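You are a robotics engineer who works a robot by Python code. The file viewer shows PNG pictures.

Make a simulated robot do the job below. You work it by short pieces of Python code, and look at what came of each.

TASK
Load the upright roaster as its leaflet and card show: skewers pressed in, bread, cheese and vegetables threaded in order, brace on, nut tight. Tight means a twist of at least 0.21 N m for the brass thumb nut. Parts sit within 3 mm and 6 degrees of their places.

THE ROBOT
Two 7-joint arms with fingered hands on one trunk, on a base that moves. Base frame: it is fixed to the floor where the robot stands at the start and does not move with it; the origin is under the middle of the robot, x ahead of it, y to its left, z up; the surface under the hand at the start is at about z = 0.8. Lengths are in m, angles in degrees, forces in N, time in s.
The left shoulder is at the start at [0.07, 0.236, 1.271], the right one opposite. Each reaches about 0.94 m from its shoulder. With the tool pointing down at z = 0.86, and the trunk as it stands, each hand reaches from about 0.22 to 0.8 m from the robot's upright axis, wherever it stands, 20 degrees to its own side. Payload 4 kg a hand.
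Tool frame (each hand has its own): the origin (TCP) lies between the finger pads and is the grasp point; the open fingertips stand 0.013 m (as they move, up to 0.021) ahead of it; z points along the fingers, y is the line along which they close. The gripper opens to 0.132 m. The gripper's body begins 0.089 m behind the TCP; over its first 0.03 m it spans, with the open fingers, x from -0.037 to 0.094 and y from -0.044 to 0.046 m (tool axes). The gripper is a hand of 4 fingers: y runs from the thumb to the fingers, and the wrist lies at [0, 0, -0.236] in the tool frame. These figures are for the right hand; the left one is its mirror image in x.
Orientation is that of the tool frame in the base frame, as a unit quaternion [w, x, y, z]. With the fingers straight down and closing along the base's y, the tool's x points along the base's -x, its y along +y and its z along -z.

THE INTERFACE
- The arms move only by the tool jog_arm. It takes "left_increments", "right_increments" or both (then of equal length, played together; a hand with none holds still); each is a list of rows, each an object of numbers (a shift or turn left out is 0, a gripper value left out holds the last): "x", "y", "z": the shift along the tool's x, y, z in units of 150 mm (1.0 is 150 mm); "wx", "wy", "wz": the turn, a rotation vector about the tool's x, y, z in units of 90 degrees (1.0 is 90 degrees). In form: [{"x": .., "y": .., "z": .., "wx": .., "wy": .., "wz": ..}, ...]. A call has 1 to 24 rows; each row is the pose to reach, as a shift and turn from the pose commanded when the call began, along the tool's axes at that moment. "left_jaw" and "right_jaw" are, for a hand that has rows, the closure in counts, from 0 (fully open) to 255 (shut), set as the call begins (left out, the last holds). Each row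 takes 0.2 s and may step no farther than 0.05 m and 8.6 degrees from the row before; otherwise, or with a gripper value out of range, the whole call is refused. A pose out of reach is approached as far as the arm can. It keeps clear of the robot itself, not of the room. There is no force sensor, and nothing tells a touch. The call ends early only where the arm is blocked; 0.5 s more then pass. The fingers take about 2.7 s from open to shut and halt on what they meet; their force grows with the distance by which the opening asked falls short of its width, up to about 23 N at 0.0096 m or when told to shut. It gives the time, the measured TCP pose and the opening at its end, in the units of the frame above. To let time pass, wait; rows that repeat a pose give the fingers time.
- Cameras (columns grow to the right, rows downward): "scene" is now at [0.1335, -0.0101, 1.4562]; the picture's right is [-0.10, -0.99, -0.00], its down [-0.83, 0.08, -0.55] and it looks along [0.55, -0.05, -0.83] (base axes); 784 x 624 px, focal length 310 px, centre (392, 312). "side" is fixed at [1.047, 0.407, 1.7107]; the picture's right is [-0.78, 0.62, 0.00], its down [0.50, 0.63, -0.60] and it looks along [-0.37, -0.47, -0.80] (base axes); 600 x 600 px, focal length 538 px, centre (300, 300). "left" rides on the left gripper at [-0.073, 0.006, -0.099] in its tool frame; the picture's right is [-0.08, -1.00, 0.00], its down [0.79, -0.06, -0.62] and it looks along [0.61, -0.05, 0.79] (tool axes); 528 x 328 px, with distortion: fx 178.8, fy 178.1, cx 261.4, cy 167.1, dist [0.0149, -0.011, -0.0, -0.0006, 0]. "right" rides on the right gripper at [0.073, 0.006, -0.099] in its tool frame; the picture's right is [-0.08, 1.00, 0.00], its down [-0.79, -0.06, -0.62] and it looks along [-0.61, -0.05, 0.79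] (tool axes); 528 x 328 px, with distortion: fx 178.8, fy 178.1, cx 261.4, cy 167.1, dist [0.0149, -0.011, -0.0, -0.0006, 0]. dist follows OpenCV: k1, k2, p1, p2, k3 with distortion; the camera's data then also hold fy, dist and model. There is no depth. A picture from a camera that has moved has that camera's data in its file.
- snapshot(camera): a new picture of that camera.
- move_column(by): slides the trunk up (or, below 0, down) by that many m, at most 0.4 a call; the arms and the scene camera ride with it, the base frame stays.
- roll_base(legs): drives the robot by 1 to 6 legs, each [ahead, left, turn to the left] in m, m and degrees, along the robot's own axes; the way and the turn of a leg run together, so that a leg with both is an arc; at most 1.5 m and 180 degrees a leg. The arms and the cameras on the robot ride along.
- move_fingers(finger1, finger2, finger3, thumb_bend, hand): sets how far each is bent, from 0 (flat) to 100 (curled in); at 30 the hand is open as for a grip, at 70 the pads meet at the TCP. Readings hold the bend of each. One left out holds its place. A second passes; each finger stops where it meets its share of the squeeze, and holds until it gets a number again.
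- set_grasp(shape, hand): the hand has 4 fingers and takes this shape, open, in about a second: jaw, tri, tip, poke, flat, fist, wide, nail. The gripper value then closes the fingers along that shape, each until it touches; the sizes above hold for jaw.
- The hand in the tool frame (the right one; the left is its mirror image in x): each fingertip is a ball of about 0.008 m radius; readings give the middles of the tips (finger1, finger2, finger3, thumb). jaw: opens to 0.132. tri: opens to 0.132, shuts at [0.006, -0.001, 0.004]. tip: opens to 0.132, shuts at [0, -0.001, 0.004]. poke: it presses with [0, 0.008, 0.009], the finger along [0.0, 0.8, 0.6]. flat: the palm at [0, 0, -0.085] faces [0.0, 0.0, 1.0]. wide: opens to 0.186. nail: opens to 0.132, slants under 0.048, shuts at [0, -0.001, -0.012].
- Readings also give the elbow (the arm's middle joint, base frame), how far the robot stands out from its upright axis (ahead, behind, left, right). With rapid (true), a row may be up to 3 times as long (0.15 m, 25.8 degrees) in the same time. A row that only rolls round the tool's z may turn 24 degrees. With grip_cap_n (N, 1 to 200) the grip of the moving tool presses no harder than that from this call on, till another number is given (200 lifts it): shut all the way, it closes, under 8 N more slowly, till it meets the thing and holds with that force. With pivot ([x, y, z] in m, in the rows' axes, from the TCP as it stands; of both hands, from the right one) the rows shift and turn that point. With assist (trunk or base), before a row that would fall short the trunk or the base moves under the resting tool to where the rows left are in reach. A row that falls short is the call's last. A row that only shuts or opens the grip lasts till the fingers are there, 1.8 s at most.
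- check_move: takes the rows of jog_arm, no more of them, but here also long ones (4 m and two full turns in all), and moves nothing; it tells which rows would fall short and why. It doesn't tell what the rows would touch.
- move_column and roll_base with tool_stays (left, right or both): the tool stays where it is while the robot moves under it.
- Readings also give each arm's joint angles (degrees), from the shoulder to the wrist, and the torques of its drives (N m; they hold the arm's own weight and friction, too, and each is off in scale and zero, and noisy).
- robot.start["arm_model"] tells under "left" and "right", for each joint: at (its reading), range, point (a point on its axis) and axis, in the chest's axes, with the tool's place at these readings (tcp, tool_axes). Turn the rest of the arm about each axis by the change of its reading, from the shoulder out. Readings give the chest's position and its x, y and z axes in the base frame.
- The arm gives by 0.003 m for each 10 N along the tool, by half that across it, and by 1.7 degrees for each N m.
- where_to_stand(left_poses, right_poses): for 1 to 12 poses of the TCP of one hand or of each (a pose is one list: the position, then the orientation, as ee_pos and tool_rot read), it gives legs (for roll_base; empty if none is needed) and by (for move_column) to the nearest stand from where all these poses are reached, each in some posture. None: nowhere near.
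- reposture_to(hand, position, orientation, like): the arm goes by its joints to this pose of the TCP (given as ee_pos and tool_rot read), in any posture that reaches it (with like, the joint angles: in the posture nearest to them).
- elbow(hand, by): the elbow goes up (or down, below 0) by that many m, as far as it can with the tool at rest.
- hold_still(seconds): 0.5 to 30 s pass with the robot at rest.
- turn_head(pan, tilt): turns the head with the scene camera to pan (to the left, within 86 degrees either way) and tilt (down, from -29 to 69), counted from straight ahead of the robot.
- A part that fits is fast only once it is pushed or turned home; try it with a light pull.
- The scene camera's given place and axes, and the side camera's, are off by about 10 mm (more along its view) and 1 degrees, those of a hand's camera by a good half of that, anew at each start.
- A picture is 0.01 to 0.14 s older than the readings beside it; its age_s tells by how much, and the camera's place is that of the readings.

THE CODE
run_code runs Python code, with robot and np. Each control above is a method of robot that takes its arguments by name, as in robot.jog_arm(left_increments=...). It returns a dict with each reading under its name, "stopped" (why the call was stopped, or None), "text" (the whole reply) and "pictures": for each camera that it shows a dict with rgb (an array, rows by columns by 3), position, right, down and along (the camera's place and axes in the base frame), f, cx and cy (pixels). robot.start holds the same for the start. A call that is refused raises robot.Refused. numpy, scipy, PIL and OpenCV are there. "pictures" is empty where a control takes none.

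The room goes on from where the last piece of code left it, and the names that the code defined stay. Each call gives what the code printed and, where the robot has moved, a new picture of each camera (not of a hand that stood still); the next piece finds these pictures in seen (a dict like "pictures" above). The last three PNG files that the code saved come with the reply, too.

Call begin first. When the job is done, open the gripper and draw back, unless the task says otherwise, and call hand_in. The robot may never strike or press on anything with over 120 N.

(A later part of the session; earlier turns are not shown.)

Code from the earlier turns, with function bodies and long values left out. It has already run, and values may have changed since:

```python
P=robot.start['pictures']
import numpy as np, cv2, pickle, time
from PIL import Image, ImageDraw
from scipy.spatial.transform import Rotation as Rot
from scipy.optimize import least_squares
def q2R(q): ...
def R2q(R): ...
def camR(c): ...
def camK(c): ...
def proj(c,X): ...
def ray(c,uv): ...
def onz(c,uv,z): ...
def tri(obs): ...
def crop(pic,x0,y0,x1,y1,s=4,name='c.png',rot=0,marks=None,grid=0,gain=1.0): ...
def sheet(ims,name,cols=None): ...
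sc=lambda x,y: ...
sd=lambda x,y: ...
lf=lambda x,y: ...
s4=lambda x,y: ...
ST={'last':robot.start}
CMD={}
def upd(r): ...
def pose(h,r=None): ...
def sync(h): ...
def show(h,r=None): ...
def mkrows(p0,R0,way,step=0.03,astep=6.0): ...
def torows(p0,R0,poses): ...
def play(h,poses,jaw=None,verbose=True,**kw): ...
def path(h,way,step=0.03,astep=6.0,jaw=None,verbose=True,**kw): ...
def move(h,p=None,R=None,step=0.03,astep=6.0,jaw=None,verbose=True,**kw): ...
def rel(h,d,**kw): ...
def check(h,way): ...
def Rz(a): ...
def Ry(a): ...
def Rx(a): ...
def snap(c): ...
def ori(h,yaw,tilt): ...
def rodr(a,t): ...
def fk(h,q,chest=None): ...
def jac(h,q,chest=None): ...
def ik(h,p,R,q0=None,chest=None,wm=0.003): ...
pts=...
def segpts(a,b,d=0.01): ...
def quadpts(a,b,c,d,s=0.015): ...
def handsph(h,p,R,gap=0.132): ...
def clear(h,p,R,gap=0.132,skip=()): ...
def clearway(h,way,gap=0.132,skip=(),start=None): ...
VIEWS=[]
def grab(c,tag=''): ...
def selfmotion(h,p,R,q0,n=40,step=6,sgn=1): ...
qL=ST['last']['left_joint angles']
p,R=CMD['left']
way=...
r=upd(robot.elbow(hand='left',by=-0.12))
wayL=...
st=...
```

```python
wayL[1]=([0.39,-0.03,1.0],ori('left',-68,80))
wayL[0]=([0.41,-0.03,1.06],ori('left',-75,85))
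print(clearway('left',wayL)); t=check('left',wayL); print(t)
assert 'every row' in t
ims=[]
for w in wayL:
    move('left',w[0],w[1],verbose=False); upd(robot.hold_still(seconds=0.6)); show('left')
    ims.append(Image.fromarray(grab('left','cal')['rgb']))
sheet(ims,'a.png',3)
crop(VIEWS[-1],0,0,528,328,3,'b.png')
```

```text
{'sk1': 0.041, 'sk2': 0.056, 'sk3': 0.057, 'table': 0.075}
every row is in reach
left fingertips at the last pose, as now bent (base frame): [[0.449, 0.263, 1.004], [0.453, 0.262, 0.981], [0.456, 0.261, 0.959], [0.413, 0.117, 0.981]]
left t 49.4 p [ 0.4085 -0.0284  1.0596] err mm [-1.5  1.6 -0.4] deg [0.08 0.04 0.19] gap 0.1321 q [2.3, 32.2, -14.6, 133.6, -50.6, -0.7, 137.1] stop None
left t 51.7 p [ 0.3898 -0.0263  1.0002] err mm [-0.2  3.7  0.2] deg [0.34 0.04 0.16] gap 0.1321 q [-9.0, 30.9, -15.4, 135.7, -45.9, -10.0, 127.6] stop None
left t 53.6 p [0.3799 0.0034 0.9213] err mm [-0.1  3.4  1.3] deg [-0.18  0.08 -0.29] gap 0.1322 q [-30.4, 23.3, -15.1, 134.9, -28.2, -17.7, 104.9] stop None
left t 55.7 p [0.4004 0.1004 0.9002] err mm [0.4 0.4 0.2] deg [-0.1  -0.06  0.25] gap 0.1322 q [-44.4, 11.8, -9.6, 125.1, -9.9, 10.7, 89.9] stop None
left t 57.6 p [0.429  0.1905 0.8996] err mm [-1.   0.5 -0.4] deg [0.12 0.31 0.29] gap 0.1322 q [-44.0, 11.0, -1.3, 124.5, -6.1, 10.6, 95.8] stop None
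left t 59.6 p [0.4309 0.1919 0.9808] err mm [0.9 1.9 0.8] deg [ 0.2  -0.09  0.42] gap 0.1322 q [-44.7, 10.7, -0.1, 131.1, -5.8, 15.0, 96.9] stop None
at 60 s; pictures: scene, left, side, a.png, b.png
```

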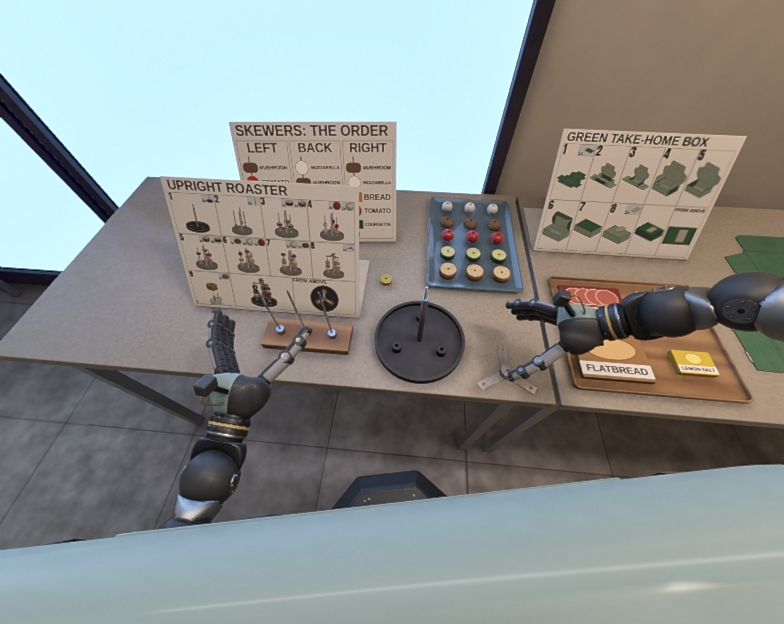

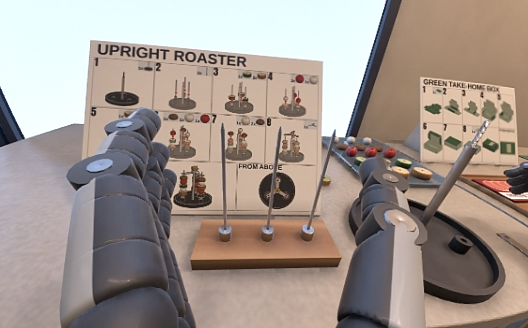

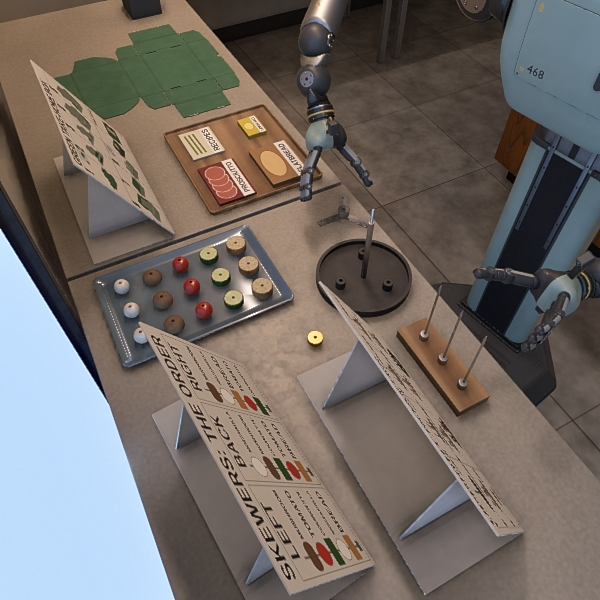

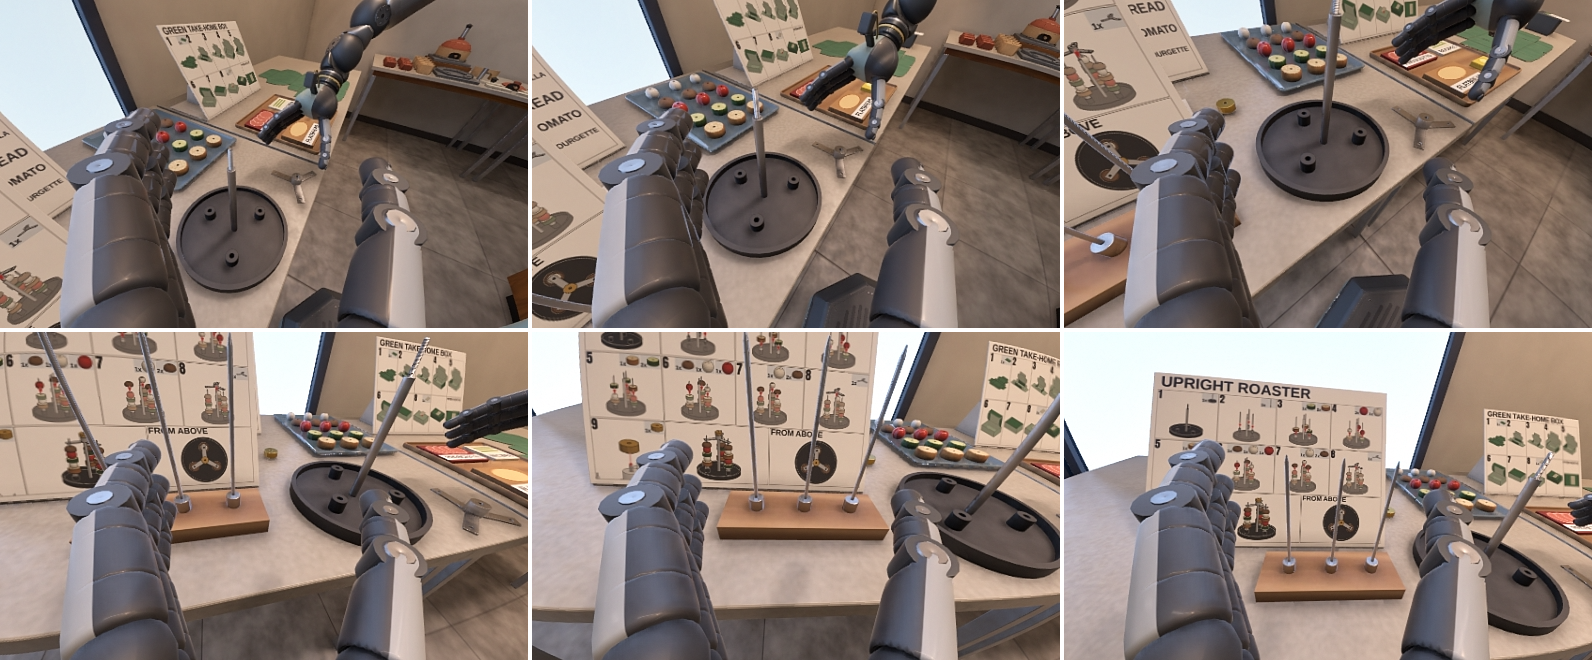

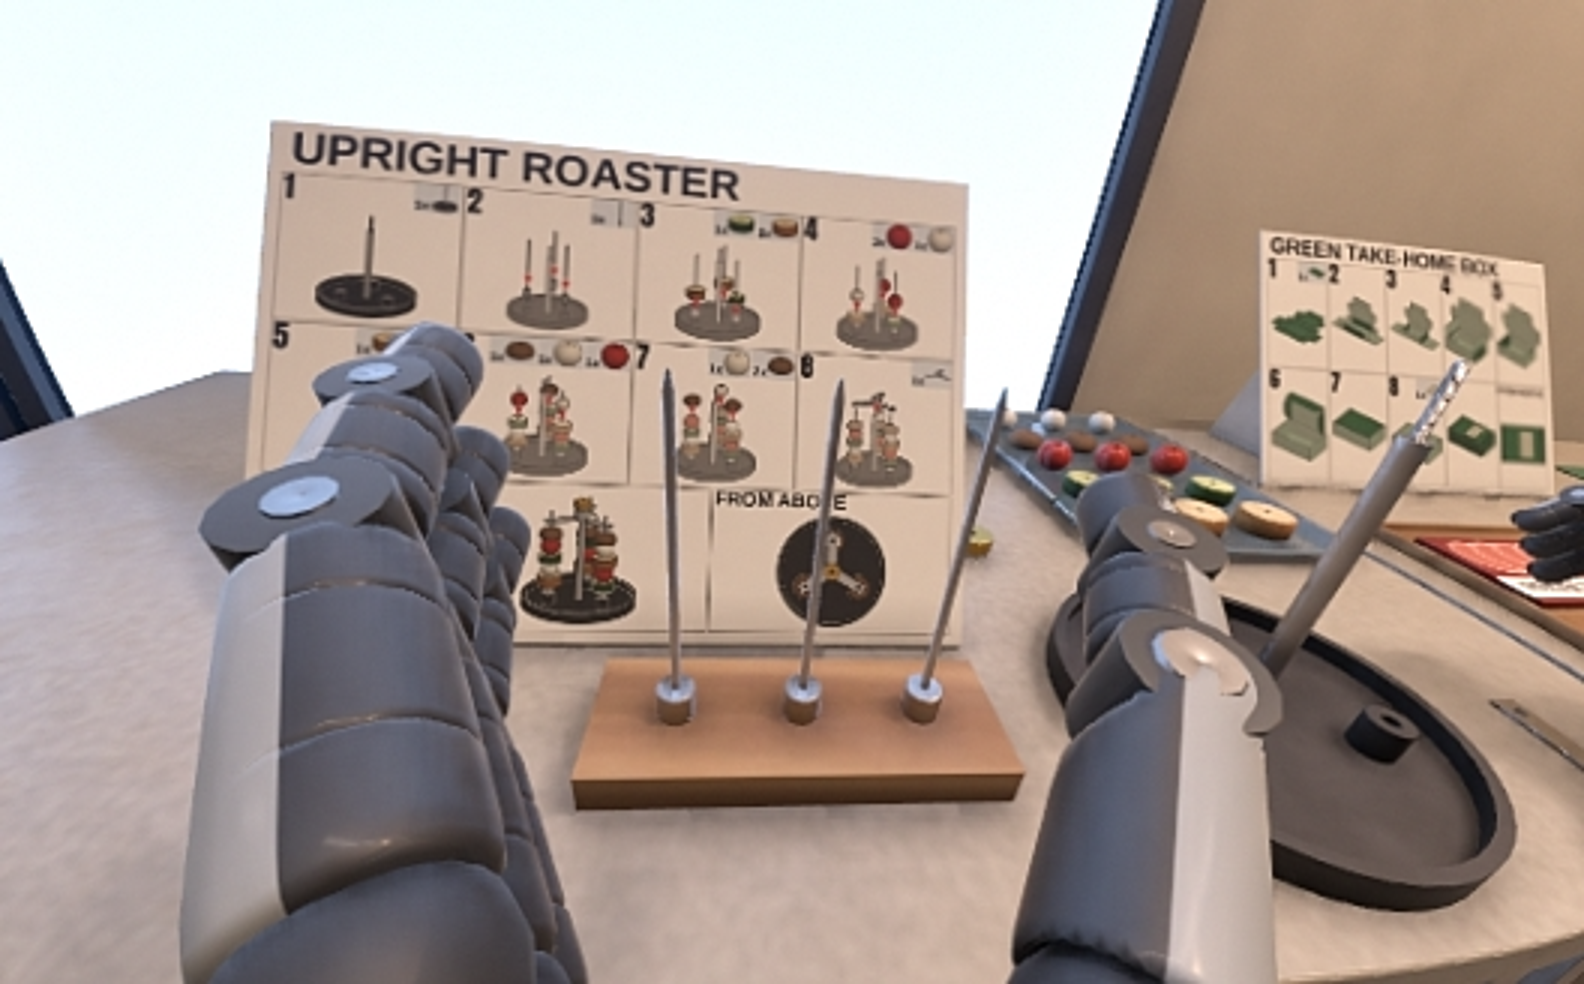

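```python
grab('scene','b'); grab('side','b')
from scipy import ndimage as ndi
print([(i,v['cam'],v['tag']) for i,v in enumerate(VIEWS)])
S,D=P['scene'],P['side']
X={}
food={'b':[(439,455),(573,464),(706,472)],'c':[(438,368),(565,375),(693,384)],'t':[(437,265),(560,273),(685,282)],'m':[(436,206),(553,213),(671,219)],'z':[(435,126),(549,133),(663,139)]}
hz={'b':0.812,'c':0.81,'t':0.822,'m':0.812,'z':0.82}
for k,l in food.items():
    for i,uv in enumerate(l): X[k+str(i+1)]=onz(S,sc(*uv),hz[k])
for k in ['sockL','sockR','sockB','nut','brace']: X[k]=tri(pts[k])[0] if isinstance(pts,dict) else None
print(type(pts))
```

```text
[(0, 'scene', 'start'), (1, 'side', 'start'), (2, 'left', 'start'), (3, 'right', 'start'), (4, 'scene', 'a'), (5, 'side', 'a'), (6, 'left', 'a'), (7, 'right', 'a'), (8, 'right', 'cal'), (9, 'right', 'cal'), (10, 'right', 'cal'), (11, 'right', 'cal'), (12, 'right', 'cal'), (13, 'right', 'cal'), (14, 'right', 'cal'), (15, 'right', 'cal'), (16, 'left', 'cal'), (17, 'left', 'cal'), (18, 'left', 'cal'), (19, 'left', 'cal'), (20, 'left', 'cal'), (21, 'left', 'cal'), (22, 'left', 'cal'), (23, 'left', 'cal'), (24, 'left', 'cal'), (25, 'scene', 'b'), (26, 'side', 'b')]
<class 'numpy.ndarray'>
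at 60 s; pictures: none, as the robot has not moved
```

```python
X.update(sockL=np.array([0.4518,-0.0496,0.816]),sockR=np.array([0.434,-0.1474,0.816]),sockB=np.array([0.524,-0.120,0.816]),nut=np.array([0.6606,-0.0404,0.805]),brace=np.array([0.372,-0.2839,0.805]))
def gray(v): return v['rgb'].astype(np.float32).mean(2)
ims=[]
for i in [8,9,10,13,14,15]:
    v=VIEWS[i]; ims.append(crop(v,0,0,528,328,1.5,None,marks=[proj(v,x) for x in X.values()]))
sheet(ims,'a.png',2)
ims=[]
for i in [2,6,16,17,18,20]:
    v=VIEWS[i]; ims.append(crop(v,0,0,528,328,1.5,None,marks=[proj(v,x) for x in X.values()]))
sheet(ims,'b.png',2)
```

```text
at 60 s; pictures: a.png, b.png
```

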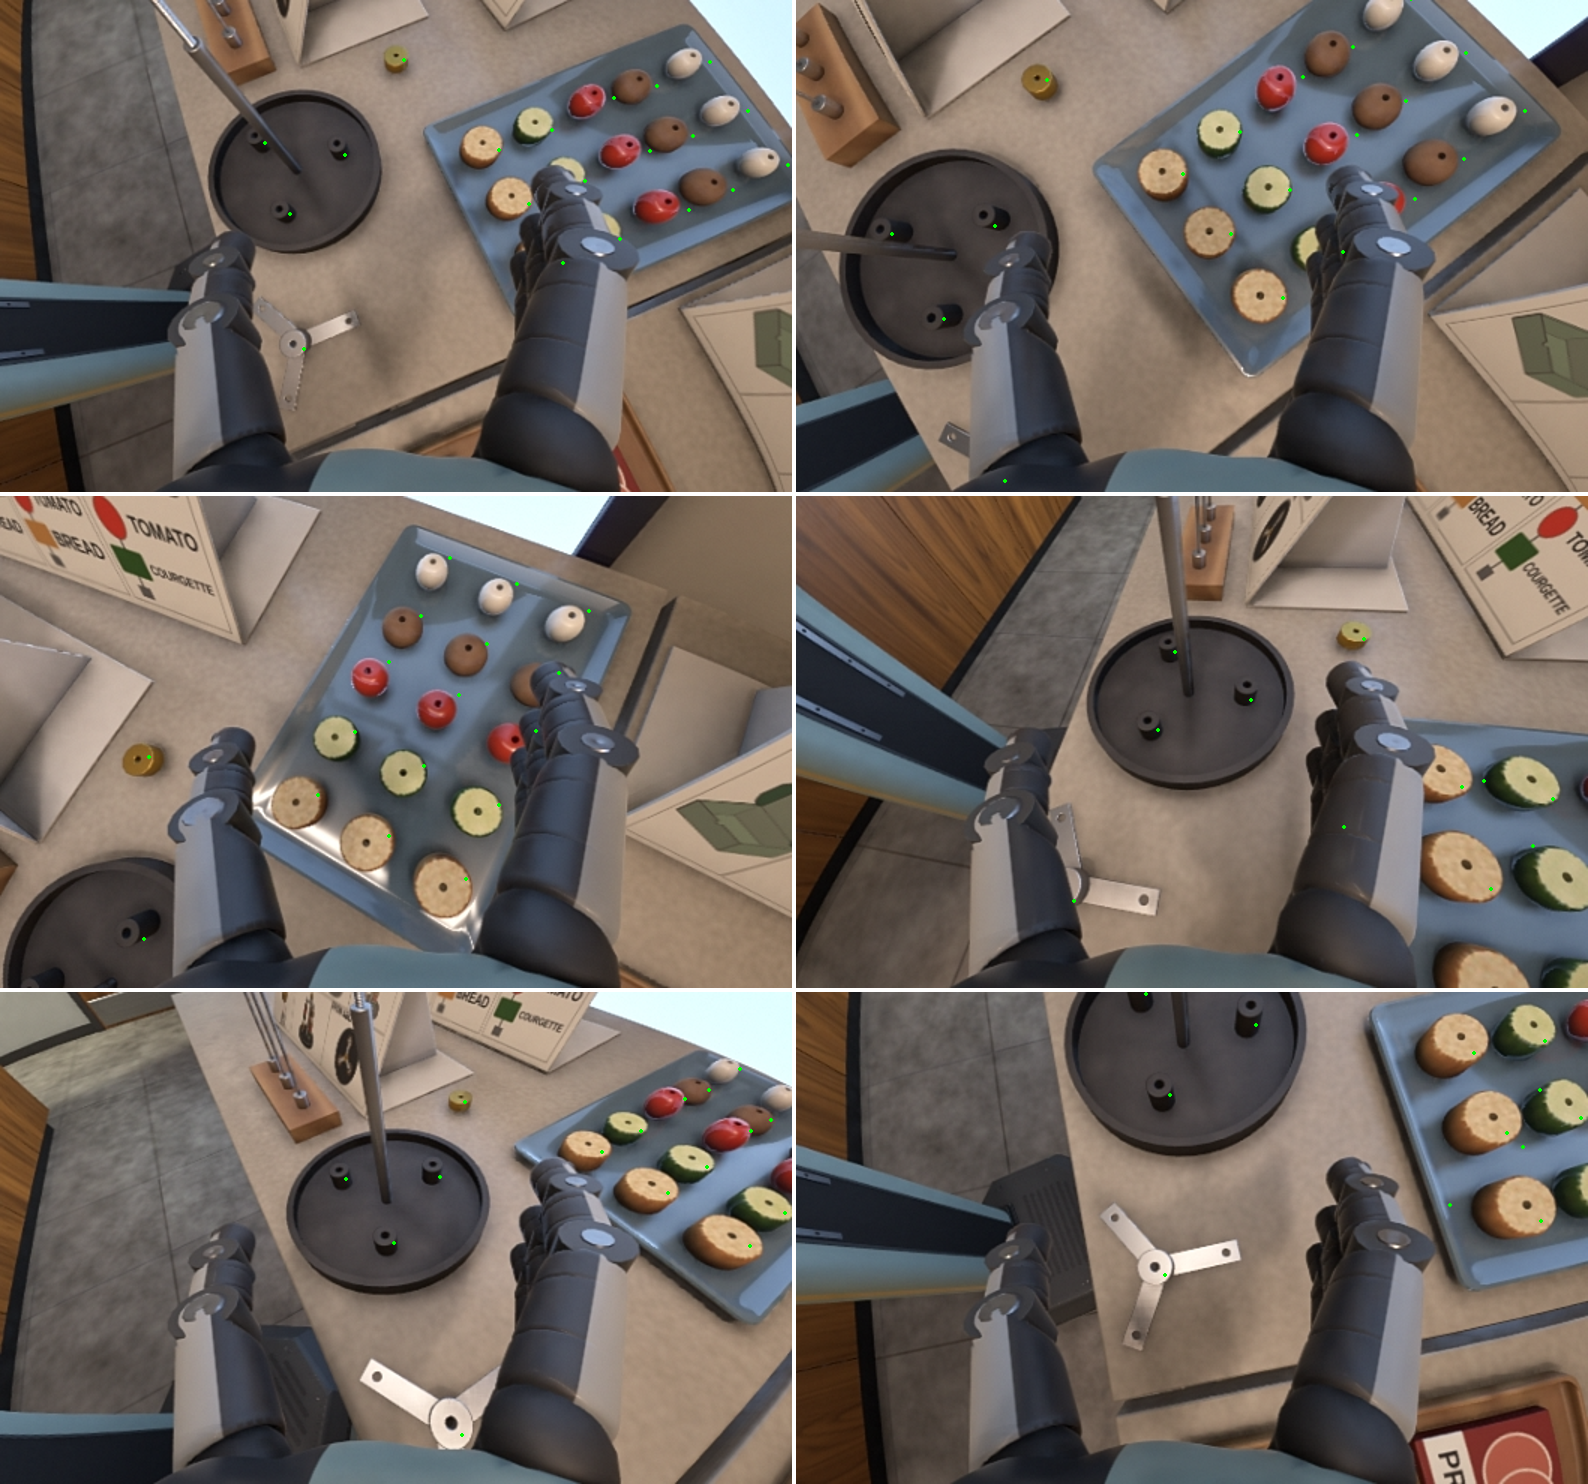

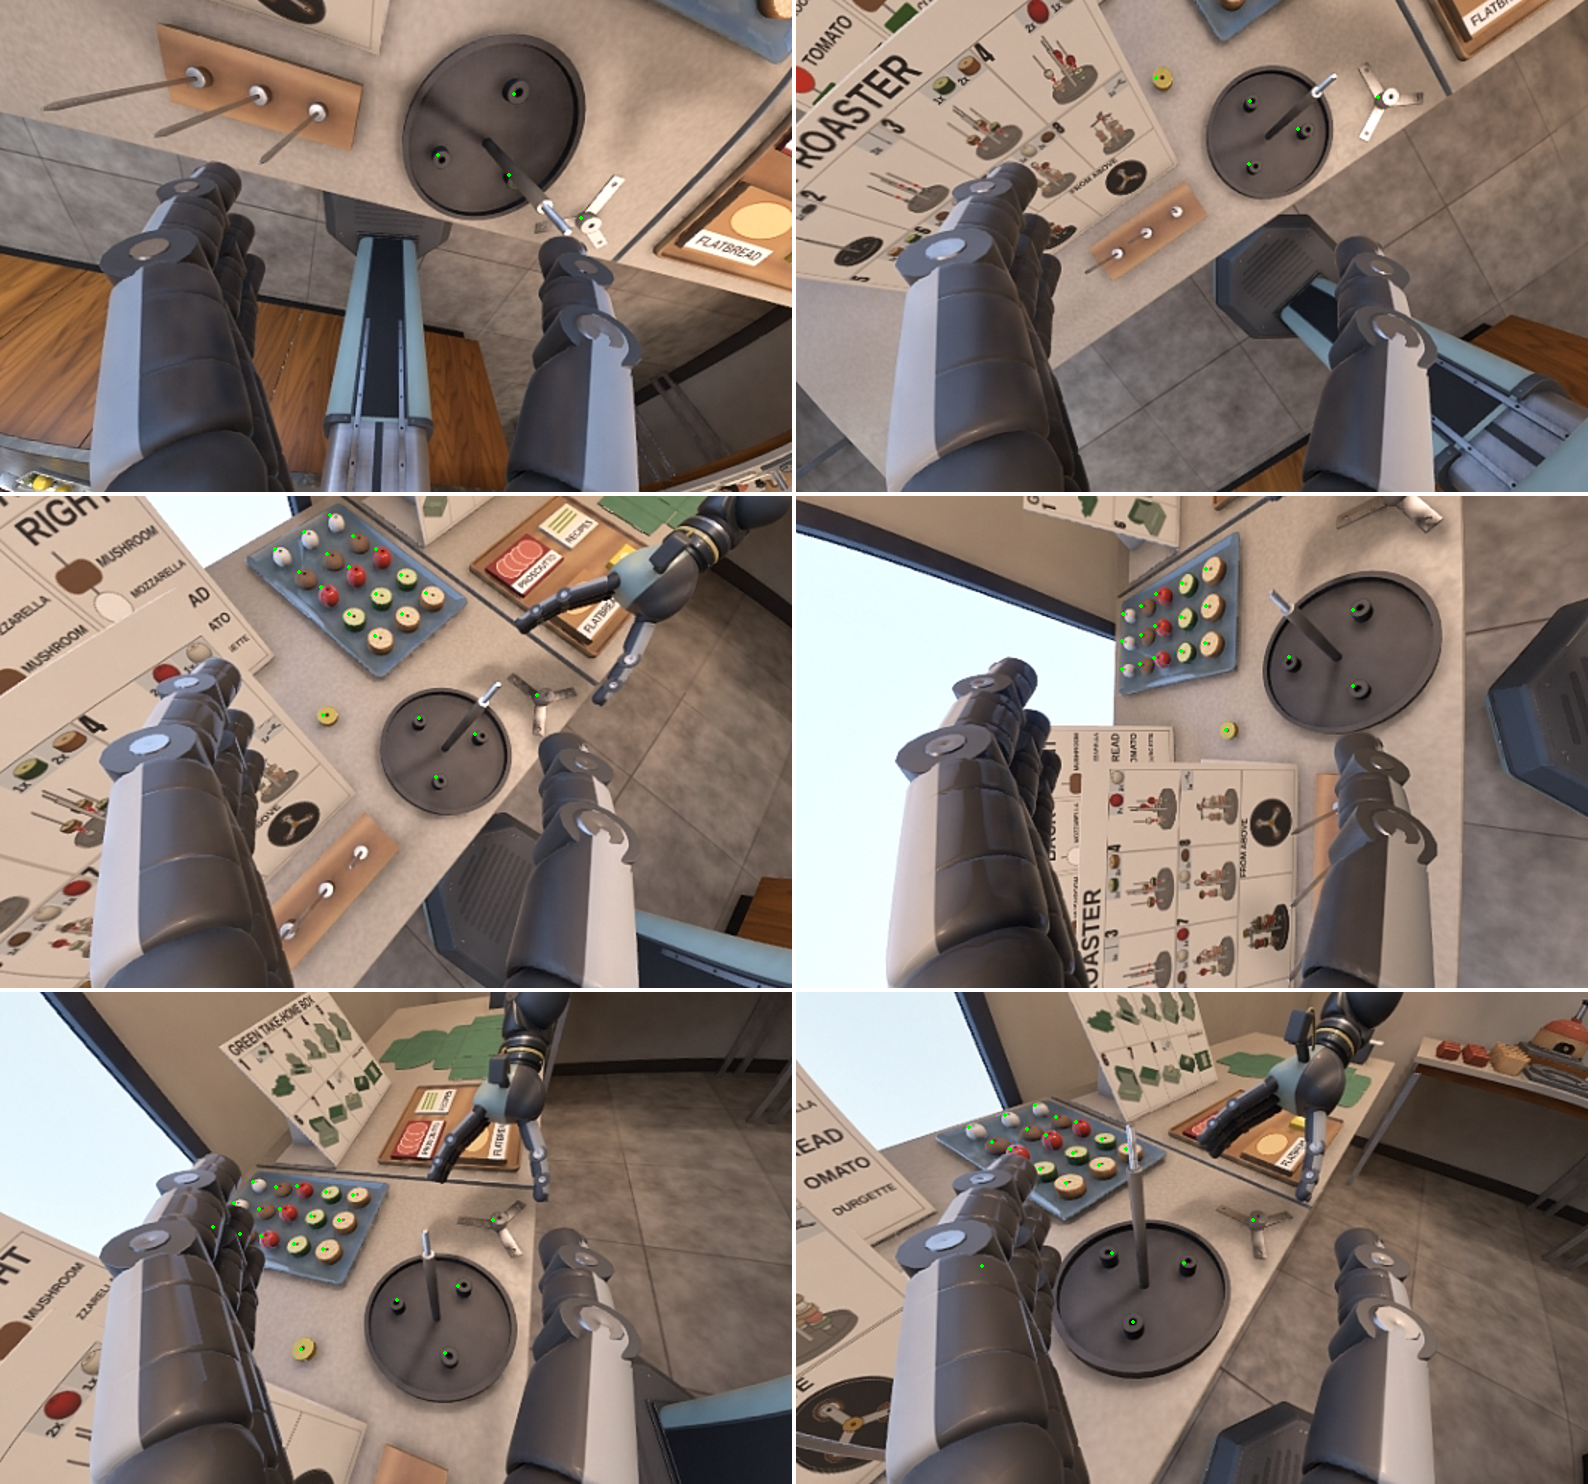

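```python
lib5=r'''
from scipy import ndimage as ndi
def gray(v): return v['rgb'].astype(np.float32).mean(2)
def blob(v,uv,rad=2.5,sig=1.2,chan=None):
    x0,y0=int(round(uv[0])),int(round(uv[1])); w=int(rad+4*sig+4); H,W=v['rgb'].shape[:2]
    if x0<5 or y0<5 or x0>W-6 or y0>H-6: return None,0
    g=v['rgb'].astype(np.float32).max(2)
    g=np.pad(g,w,mode='edge')[y0:y0+2*w+1,x0:x0+2*w+1]; g=np.log(g+15)
    gxx=ndi.gaussian_filter(g,sig,order=(0,2)); gyy=ndi.gaussian_filter(g,sig,order=(2,0)); gxy=ndi.gaussian_filter(g,sig,order=(1,1))
    det=np.sqrt(np.maximum(gxx*gyy-gxy**2,0))*(gxx+gyy>0)*sig**2
    U=8; big=cv2.resize(det,None,fx=U,fy=U,interpolation=cv2.INTER_CUBIC)
    yy,xx=np.mgrid[:big.shape[0],:big.shape[1]]; xx=(xx+.5)/U-.5-w+x0; yy=(yy+.5)/U-.5-w+y0
    dd=np.hypot(xx-uv[0],yy-uv[1]); big=np.where(dd<=rad,big,-1); k=np.unravel_index(big.argmax(),big.shape)
    if dd[k]>rad-0.2: return None,0
    return np.array([xx[k],yy[k]]),float(big[k])
CAL={k:np.zeros(6) for k in ['scene','side','left','right']}
def cor(v,cam=None,cal=None):
    # camera with its mount corrected (shift and turn in the camera's own axes)
    x=CAL[cam or v['cam']] if cal is None else cal
    R=camR(v); c=dict(v); c['position']=np.array(v['position'])+R@x[:3]
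    R2=R@Rot.from_rotvec(x[3:6]).as_matrix(); c['right'],c['down'],c['along']=R2.T
    return c
'''
open('lib5.py','w').write(lib5); exec(lib5)
seeds={8:((0,0),dict(nut=(396,56),sockL=(256,137),sockB=(338,147),sockR=(282,211),brace=(293,344),b1=(483,143),b2=(511,197),c1=(535,122),t1=(594,93),t2=(629,145),t3=(668,202),m1=(637,79),m2=(673,128),m3=(714,184),z1=(692,57),z2=(729,105),z3=(770,157),hB=(349,320),hR=(290,399))),
9:((796,0),dict(nut=(1037,78),sockL=(880,229),sockB=(983,215),sockR=(931,318),b1=(1161,171),b2=(1209,232),b3=(1260,295),c1=(1219,129),c2=(1268,187),t1=(1279,78),t2=(1333,137),m1=(1331,45),m2=(1385,98),m3=(1439,156),z2=(1446,49),z3=(1505,106))),
10:((0,496),dict(nut=(137,759),sockB=(126,933),b1=(296,802),b2=(366,843),b3=(443,887),c1=(335,736),c2=(403,772),c3=(477,812),t1=(368,670),t2=(437,703),t3=(514,741),m1=(403,619),m2=(468,647),z1=(433,562),z2=(499,587),z3=(572,614))),
13:((796,496),dict(nut=(1355,631),sockL=(1168,642),sockB=(1246,686),sockR=(1147,722),b1=(1447,770),b2=(1466,864),c1=(1527,776),hB=(1143,900))),
14:((0,992),dict(nut=(460,1098),sockL=(339,1171),sockB=(432,1165),sockR=(385,1237),brace=(450,1422),b1=(588,1145),b2=(649,1185),b3=(728,1237),c1=(628,1122),c2=(691,1157),c3=(767,1205),hL=(377,1377))),
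15:((796,992),dict(sockB=(1250,1005),sockR=(1159,1085),brace=(1155,1267),b1=(1461,1036),b2=(1493,1117),b3=(1527,1205),c1=(1532,1024),c2=(1567,1099),hL=(1114,1217),hB=(1226,1252),hR=(1136,1335))),
2:((0,0),dict(sockB=(518,92),sockL=(442,158),brace=(590,225))),
6:((796,0),dict(nut=(1163,77),sockB=(1251,105),sockR=(1305,132),sockL=(1254,168),brace=(1390,97))),
16:((0,496),dict(nut=(327,715),sockB=(419,720),sockR=(481,736),sockL=(439,781),b1=(380,637),b2=(407,614),b3=(433,595),c1=(353,615))),
17:((796,496),dict(nut=(1229,730),sockB=(1292,660),sockR=(1361,609),sockL=(1360,688))),
18:((0,992),dict(nut=(304,1349),sockB=(398,1303),sockR=(465,1286),sockL=(450,1357),b1=(330,1249))),
20:((796,992),dict(sockB=(1108,1253),sockR=(1189,1262),sockL=(1133,1324),b1=(1069,1182))),
}
OB=[]
for i,(o,d) in seeds.items():
    for k,uv in d.items():
        u=np.array([(uv[0]-o[0])/1.5-.33,(uv[1]-o[1])/1.5-.33]); b,s=blob(VIEWS[i],u,2.2,1.5)
        if b is not None: OB.append((i,k,b))
        else: print('miss',i,k)
X.update(hL=np.array([.35,-.24,.795]),hB=np.array([.43,-.29,.795]),hR=np.array([.34,-.33,.795]))
def BA(OB,cams,vsig=(0.0004,0.001)):
    names=sorted({k for _,k,_ in OB}); vi=sorted({i for i,_,_ in OB})
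    byv={i:[(names.index(k),uv) for j,k,uv in OB if j==i] for i in vi}
    idx={i:np.array([a for a,_ in byv[i]]) for i in vi}; uvs={i:np.array([b for _,b in byv[i]]) for i in vi}
    nc=len(cams); x0=np.r_[np.concatenate([CAL[c] for c in cams]),np.concatenate([X[k] for k in names]),np.zeros(6*len(vi))]
    def f(x,full=False):
        cal=x[:6*nc].reshape(-1,6); Y=x[6*nc:6*nc+3*len(names)].reshape(-1,3); dv=x[6*nc+3*len(names):].reshape(-1,6)
        res={i:(proj(cor(VIEWS[i],cal=cal[cams.index(VIEWS[i]['cam'])]+dv[n]),Y[idx[i]])-uvs[i]) for n,i in enumerate(vi)}
        if full: return res,cal,Y,dv
        rr=np.concatenate([r.ravel() for r in res.values()])/0.25
        rr=np.sign(rr)*np.sqrt(2*2.25*(np.sqrt(1+rr**2/2.25)-1))
        return np.r_[rr,(cal/np.array([.008]*3+[.015]*3)).ravel(),(dv/np.array([vsig[0]]*3+[vsig[1]]*3)).ravel()]
    s=least_squares(f,x0,x_scale=0.001,max_nfev=30)
    res,cal,Y,dv=f(s.x,True); sd_=np.sqrt(np.diag(np.linalg.inv(s.jac.T@s.jac)))
    for n,c in enumerate(cams): CAL[c]=cal[n]; print(c,(cal[n][:3]*1e3).round(2),np.degrees(cal[n][3:]).round(3),'sd',(sd_[6*n:6*n+3]*1e3).round(2),np.degrees(sd_[6*n+3:6*n+6]).round(3))
    for k,y in zip(names,Y): X[k]=y
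    for n,i in enumerate(vi): print(i,VIEWS[i]['cam'],len(idx[i]),'rms',np.sqrt((res[i]**2).mean()).round(2),'max',np.abs(res[i]).max().round(2),(dv[n][:3]*1e3).round(2),np.degrees(dv[n][3:]).round(3))
    return {(i,names[a]):np.linalg.norm(r) for i in vi for a,r in zip(idx[i],res[i])}
t=time.time(); E=BA(OB,['left','right']); print(time.time()-t)
for k in X: print(k,X[k])
```

```text
miss 8 sockB
miss 8 sockR
miss 13 b1
miss 13 b2
miss 13 c1
miss 14 b2
miss 14 b3
miss 14 hL
miss 15 c2
miss 6 sockB
miss 6 sockR
miss 17 sockB
miss 18 b1
code19:59: RuntimeWarning: invalid value encountered in sqrt
  res,cal,Y,dv=f(s.x,True); sd_=np.sqrt(np.diag(np.linalg.inv(s.jac.T@s.jac)))
left [ 0.25 -1.5   4.56] [ 0.311 -0.648 -0.356] sd [0.91 0.94 0.79] [0.136 0.115 0.094]
right [ 5.73  0.91 -6.81] [-0.232 -0.174  0.043] sd [0.5  0.68 0.64] [0.113 0.088 0.078]
2 left 3 rms 0.17 max 0.35 [-0.04  0.31  0.16] [-0.039 -0.007  0.01 ]
6 left 3 rms 0.19 max 0.35 [-0.32 -0.38  0.05] [ 0.055 -0.069 -0.035]
8 right 17 rms 0.15 max 0.59 [ 0.65  0.4  -0.12] [-0.011  0.129  0.101]
9 right 16 rms 0.25 max 0.89 [-0.29  0.11 -0.67] [-0.01  -0.078 -0.036]
10 right 16 rms 0.16 max 0.48 [-0.21 -0.23  0.52] [ 0.027 -0.003 -0.033]
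13 right 5 rms 0.38 max 1.12 [ 0.26 -0.16  0.34] [0.016 0.058 0.058]
14 right 9 rms 0.2 max 0.49 [-0.16 -0.43 -0.41] [ 0.032 -0.062 -0.061]
15 right 10 rms 0.29 max 0.77 [-0.23  0.31  0.33] [-0.055 -0.044 -0.03 ]
16 left 8 rms 0.16 max 0.3 [ 0.17 -0.22  0.21] [0.029 0.041 0.038]
17 left 3 rms 0.16 max 0.26 [ 0.13 -0.21 -0.15] [ 0.025  0.033 -0.026]
18 left 4 rms 0.12 max 0.3 [-0.08  0.57 -0.24] [-0.083 -0.011  0.008]
20 left 4 rms 0.15 max 0.23 [ 0.14 -0.07 -0.02] [0.016 0.009 0.003]
6.461493492126465
b1 [ 0.6643 -0.2082  0.8262]
b2 [ 0.6512 -0.2769  0.8262]
b3 [ 0.6381 -0.346   0.8263]
c1 [ 0.7289 -0.2205  0.8241]
c2 [ 0.7152 -0.2894  0.8243]
c3 [ 0.7029 -0.3579  0.8236]
t1 [ 0.7949 -0.2326  0.8341]
t2 [ 0.7811 -0.3012  0.8352]
t3 [ 0.7671 -0.3697  0.8363]
m1 [ 0.86   -0.2444  0.8241]
m2 [ 0.8468 -0.3136  0.824 ]
m3 [ 0.8326 -0.3824  0.8251]
z1 [ 0.9258 -0.2571  0.8295]
z2 [ 0.9127 -0.3259  0.8296]
z3 [ 0.8993 -0.3955  0.8294]
sockL [ 0.4513 -0.0478  0.8293]
sockR [ 0.4316 -0.1464  0.8289]
sockB [ 0.5269 -0.1136  0.8289]
nut [ 0.6554 -0.0417  0.8167]
brace [ 0.3722 -0.2794  0.8211]
hL [-2.0958  3.236  -9.4639]
hB [ 0.4289 -0.291   0.8061]
hR [ 0.3322 -0.3244  0.8028]
at 60 s; pictures: none, as the robot has not moved
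```

```python
X['hL']=onz(cor(VIEWS[15]),[(1114-796)/1.5-.33,(1217-992)/1.5-.33],0.8035)
X['hB']=onz(cor(VIEWS[15]),[(1226-796)/1.5-.33,(1252-992)/1.5-.33],0.8035)
def pnp_init(i,d):
    v=VIEWS[i]; ks=list(d)
    f=lambda x:(proj(cor(v,cal=x),np.array([X[k] for k in ks]))-np.array([d[k] for k in ks])).ravel()
    s=least_squares(f,np.zeros(6),x_scale=.001,loss='soft_l1'); CAL[v['cam']]=s.x; print(v['cam'],s.x,np.abs(f(s.x)).max())
d={k+str(i+1):sc(*uv) for k,l in food.items() for i,uv in enumerate(l)}
d.update(sockL=sc(183,838),sockR=sc(407,857),nut=sc(129,503),brace=sc(735,961)); pnp_init(0,d)
s4b=lambda x,y:(120+x/4-.5,300+y/4-.5)
pnp_init(1,dict(sockL=sd(491,511),sockR=sd(367,353),sockB=sd(255,501),nut=sd(126,786),brace=sd(268,146),t1=s4b(335,24),m1=s4b(212,84),z1=s4b(82,128),z2=s4b(41,27),hB=sd(162,211),hR=sd(265,90)))
def autodet(rad=1.6,thr=0.05):
    O=[]
    for i,v in enumerate(VIEWS):
        if v['tag'] not in('start','a','cal','b'): continue
        c=cor(v)
        for k,x in X.items():
            dvec=x-c['position']; dep=dvec@c['along']; dist=np.linalg.norm(dvec)
            if dep<0.05 or -dvec[2]/dist<0.55: continue
            u=proj(c,x); rpx=0.003*v['f']/dep; sg=float(np.clip(rpx*0.62,0.9,2.4))
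            b,s=blob(v,u,rad,sg)
            if b is not None and s>thr: O.append((i,k,b))
    return O
OB=autodet(); print(len(OB))
E=BA(OB,['left','right','scene','side'])
OB=[o for o in autodet(1.2) if E.get((o[0],o[1]),0)<0.9]; print(len(OB))
E=BA(OB,['left','right','scene','side'])
for k in X: print(k,X[k])
```

```text
scene [-0.0038 -0.0023  0.0044 -0.0026  0.0013 -0.0005] 0.7599993904226494
side [-0.0134 -0.01   -0.003   0.0012  0.0108 -0.0047] 0.42686218315540714
327
left [-0.31 -1.39  4.5 ] [ 0.26  -0.574 -0.39 ] sd [0.57 0.62 0.51] [0.075 0.061 0.06 ]
right [ 5.5   0.61 -6.42] [-0.233 -0.158 -0.037] sd [0.33 0.39 0.4 ] [0.057 0.046 0.056]
scene [-2.98 -1.67  3.59] [-0.105 -0.044 -0.154] sd [1.56 1.22 1.05] [0.086 0.116 0.08 ]
side [-5.47 -0.83  4.78] [ 0.565  0.264 -0.027] sd [1.93 1.98 1.36] [0.1   0.098 0.066]
0 scene 21 rms 0.22 max 1.0 [-0.02  0.03  0.05] [0.004 0.001 0.003]
1 side 21 rms 0.09 max 0.26 [ 0.03  0.03 -0.03] [ 0.006 -0.001 -0.012]
2 left 5 rms 0.24 max 0.6 [-0.25  0.27  0.25] [-0.048 -0.033  0.013]
3 right 14 rms 0.22 max 0.62 [-0.17  0.26 -0.5 ] [-0.062  0.003  0.013]
4 scene 22 rms 0.14 max 0.41 [-0.02  0.05 -0.06] [-0.004 -0.008 -0.001]
5 side 22 rms 0.18 max 0.73 [-0.02 -0.02  0.07] [-0.001  0.    -0.001]
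6 left 7 rms 0.11 max 0.21 [-0.38 -0.35  0.03] [ 0.056 -0.077 -0.05 ]
7 right 21 rms 0.11 max 0.23 [ 0.04 -0.6   0.44] [ 0.045 -0.045 -0.007]
8 right 12 rms 0.24 max 0.92 [ 0.65  0.34 -0.17] [-0.001  0.116  0.058]
9 right 15 rms 0.3 max 1.11 [-0.59 -0.04 -0.57] [ 0.012 -0.05  -0.023]
10 right 16 rms 0.25 max 0.68 [-0.59 -0.06  0.72] [ 0.004 -0.051 -0.009]
11 right 7 rms 0.26 max 0.8 [ 0.75 -0.28  0.05] [ 0.032  0.081 -0.001]
12 right 11 rms 0.21 max 0.51 [-0.34  0.32  0.16] [ 0.004 -0.001  0.062]
13 right 9 rms 0.19 max 0.61 [ 0.52  0.14 -0.27] [-0.008  0.035  0.   ]
14 right 6 rms 0.2 max 0.41 [-0.23 -0.41 -0.26] [ 0.025 -0.059 -0.078]
15 right 10 rms 0.31 max 0.87 [-0.02  0.32  0.4 ] [-0.053 -0.03  -0.015]
16 left 20 rms 0.17 max 0.47 [ 0.11 -0.12  0.13] [0.03  0.018 0.068]
17 left 13 rms 0.15 max 0.34 [ 0.21 -0.22 -0.17] [ 0.023  0.058 -0.034]
18 left 14 rms 0.16 max 0.42 [-0.03  0.56 -0.16] [-0.082 -0.015  0.02 ]
19 left 9 rms 0.2 max 0.46 [ 0.13 -0.26  0.07] [0.015 0.049 0.005]
20 left 8 rms 0.35 max 0.81 [ 0.17 -0.12 -0.01] [ 0.024 -0.013 -0.019]
21 left 3 rms 0.24 max 0.5 [ 0.04  0.24 -0.13] [-0.018  0.01  -0.004]
25 scene 20 rms 0.14 max 0.31 [ 0.03 -0.09  0.02] [ 0.     0.007 -0.003]
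26 side 21 rms 0.2 max 0.82 [-0.03 -0.02 -0.03] [-0.003  0.002  0.013]
303
left [-0.03 -1.5   4.44] [ 0.257 -0.602 -0.387] sd [0.6  0.64 0.52] [0.077 0.065 0.061]
right [ 5.51  0.27 -6.57] [-0.29  -0.154 -0.061] sd [0.35 0.42 0.41] [0.061 0.051 0.059]
scene [-3.14 -1.32  3.76] [-0.076 -0.03  -0.166] sd [1.6  1.24 1.06] [0.088 0.119 0.083]
side [-4.9  -1.92  4.67] [ 0.519  0.239 -0.033] sd [2.03 2.04 1.39] [0.103 0.102 0.068]
0 scene 20 rms 0.15 max 0.37 [-0.04  0.    0.04] [ 0.005 -0.     0.009]
1 side 22 rms 0.09 max 0.25 [ 0.03  0.02 -0.03] [ 0.004 -0.    -0.007]
2 left 4 rms 0.15 max 0.38 [-0.27  0.21  0.08] [-0.036 -0.04   0.022]
3 right 13 rms 0.22 max 0.6 [-0.21  0.29 -0.5 ] [-0.054  0.008  0.02 ]
4 scene 22 rms 0.13 max 0.36 [-0.01  0.07 -0.06] [-0.005 -0.008 -0.003]
5 side 23 rms 0.18 max 0.69 [-0.02 -0.02  0.06] [-0.002  0.001  0.002]
6 left 7 rms 0.12 max 0.24 [-0.35 -0.34  0.05] [ 0.052 -0.069 -0.056]
7 right 21 rms 0.1 max 0.24 [-0.02 -0.6   0.34] [ 0.059 -0.039  0.001]
8 right 6 rms 0.13 max 0.24 [0.66 0.22 0.  ] [-0.011  0.08   0.007]
9 right 12 rms 0.19 max 0.59 [-0.57  0.03 -0.5 ] [ 0.014 -0.017 -0.035]
10 right 12 rms 0.18 max 0.55 [-0.54  0.09  0.45] [-0.004 -0.046 -0.019]
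11 right 6 rms 0.28 max 0.76 [ 0.72 -0.32  0.1 ] [ 0.033  0.069 -0.008]
12 right 10 rms 0.22 max 0.62 [-0.14  0.27  0.01] [-0.017 -0.037  0.04 ]
13 right 7 rms 0.12 max 0.25 [ 0.44  0.06 -0.05] [-0.003  0.055  0.03 ]
14 right 5 rms 0.2 max 0.34 [-0.28 -0.31 -0.31] [ 0.024 -0.055 -0.036]
15 right 6 rms 0.3 max 0.91 [-0.03  0.27  0.44] [-0.042 -0.018  0.001]
16 left 20 rms 0.17 max 0.5 [ 0.13 -0.08  0.09] [0.034 0.018 0.063]
17 left 13 rms 0.16 max 0.32 [ 0.2  -0.23 -0.17] [ 0.019  0.053 -0.041]
18 left 14 rms 0.11 max 0.27 [-0.11  0.51  0.08] [-0.079 -0.02   0.019]
19 left 9 rms 0.18 max 0.41 [ 0.13 -0.26  0.1 ] [0.018 0.047 0.002]
20 left 7 rms 0.26 max 0.46 [ 0.23 -0.06 -0.09] [ 0.011 -0.001 -0.007]
21 left 3 rms 0.22 max 0.39 [ 0.03  0.26 -0.13] [-0.018  0.01  -0.003]
25 scene 20 rms 0.13 max 0.3 [ 0.05 -0.08  0.03] [-0.001  0.008 -0.006]
26 side 21 rms 0.09 max 0.34 [-0.02 -0.   -0.01] [0.    0.001 0.005]
b1 [ 0.6641 -0.2074  0.8262]
b2 [ 0.6513 -0.2765  0.826 ]
b3 [ 0.638  -0.3445  0.8264]
c1 [ 0.7289 -0.2198  0.8242]
c2 [ 0.7158 -0.2884  0.8243]
c3 [ 0.7027 -0.3567  0.8244]
t1 [ 0.7934 -0.2323  0.8358]
t2 [ 0.7804 -0.3004  0.8362]
t3 [ 0.7672 -0.369   0.8359]
m1 [ 0.8579 -0.244   0.8263]
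m2 [ 0.845  -0.3126  0.8261]
m3 [ 0.8318 -0.3814  0.8264]
z1 [ 0.9227 -0.2563  0.832 ]
z2 [ 0.9095 -0.3248  0.8323]
z3 [ 0.8965 -0.3933  0.8322]
sockL [ 0.451  -0.0475  0.8289]
sockR [ 0.4318 -0.146   0.8288]
sockB [ 0.5264 -0.1132  0.8289]
nut [ 0.6548 -0.0415  0.817 ]
brace [ 0.372  -0.2795  0.821 ]
hL [ 0.3529 -0.2254  0.8053]
hB [ 0.4288 -0.2908  0.8043]
hR [ 0.334  -0.3237  0.8054]
at 60 s; pictures: none, as the robot has not moved
```

```python
pickle.dump((CAL,X),open('cal.pkl','wb'))
V=[cor(v) for v in VIEWS]
l3=lambda x,y:(x/3-.5,y/3-.5)
T={}
T['sk1tip']=tri([(V[0],s4(680,740)),(V[1],sd(756,524)),(V[2],lf(521,326)),(V[24],l3(1005,388))])
T['sk2tip']=tri([(V[0],s4(551,735)),(V[1],sd(865,648)),(V[2],lf(309,272)),(V[24],l3(842,378))])
T['sk3tip']=tri([(V[1],sd(983,780)),(V[2],lf(83,218)),(V[24],l3(668,368))])
T['sk1c']=tri([(V[0],s4(729,899)),(V[1],sd(675,772)),(V[2],lf(634,226)),(V[24],l3(925,688))])
T['sk2c']=tri([(V[0],s4(624,892)),(V[1],sd(767,888)),(V[2],lf(517,191)),(V[24],l3(803,688))])
T['sk3c']=tri([(V[0],s4(522,884)),(V[1],sd(868,1012)),(V[2],lf(391,155)),(V[24],l3(676,688))])
T['posttop']=tri([(V[0],sc(331,554)),(V[1],sd(417,148)),(V[2],lf(1137,465)),(V[24],l3(1463,362))])
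T['postsh']=tri([(V[0],sc(323,613)),(V[1],sd(406,215)),(V[2],lf(1090,411)),(V[24],l3(1412,443))])
T['postbase']=tri([(V[0],sc(296,813)),(V[1],sd(367,485)),(V[2],lf(974,285))])
for k,v in T.items(): print(k,*v)
def circ(c,r,n=24,R=None):
    a=np.linspace(0,2*np.pi,n,endpoint=False); d=np.stack([np.cos(a),np.sin(a),0*a],1)*r
    return np.array(c)+(d if R is None else d@R.T)
def look(v,center,half=30,s=8,pts=None,gain=1.0,name=None):
    u=proj(v,center); return crop(v,u[0]-half,u[1]-half,u[0]+half,u[1]+half,s,name,marks=None if pts is None else list(proj(v,pts)),grid=10,gain=gain)
c=T['sk2c'][0]
M=np.vstack([circ(c,0.008),circ(c-[0,0,.012],0.008),c[None]])
sheet([look(V[i],c,20,10,M) for i in (2,22,23,24)]+[look(V[i],T['sk2tip'][0],20,10,T['sk2tip'][0][None]) for i in (2,23,24,1)],'a.png',4)
crop(V[23],40,0,400,170,4,'b.png')
```

```text
sk1tip [0.493  0.0941 0.9883] [[-0.4, 0.3], [-0.7, 0.2], [0.1, 0.5], [0.1, -0.5]]
sk2tip [0.5034 0.1533 0.9879] [[0.2, -0.2], [-0.3, 0.2], [-0.6, 1.1], [-0.1, 0.5]]
sk3tip [0.5145 0.2119 0.9882] [[-0.5, 0.2], [-0.8, 0.9], [0.1, 0.3]]
sk1c [0.4927 0.0949 0.8375] [[0.0, 0.3], [-0.3, -0.3], [-0.1, 0.1], [-0.6, -0.3]]
sk2c [0.5039 0.1537 0.8371] [[0.4, 0.1], [-0.1, -0.0], [-0.4, 0.1], [-0.3, -0.1]]
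sk3c [0.5149 0.2126 0.8373] [[0.2, 0.1], [-0.3, 0.0], [-0.5, 0.2], [-0.1, 0.1]]
posttop [ 0.4701 -0.1021  1.0061] [[0.4, 0.2], [-0.1, 0.2], [-0.5, 0.7], [-0.7, -0.5]]
postsh [ 0.4701 -0.1025  0.9702] [[0.4, -0.1], [-0.1, 0.4], [-0.6, 0.8], [-0.4, -0.3]]
postbase [ 0.4697 -0.1026  0.8077] [[-0.2, -0.0], [-0.3, 0.1], [0.0, 0.4]]
at 60 s; pictures: a.png, b.png
```

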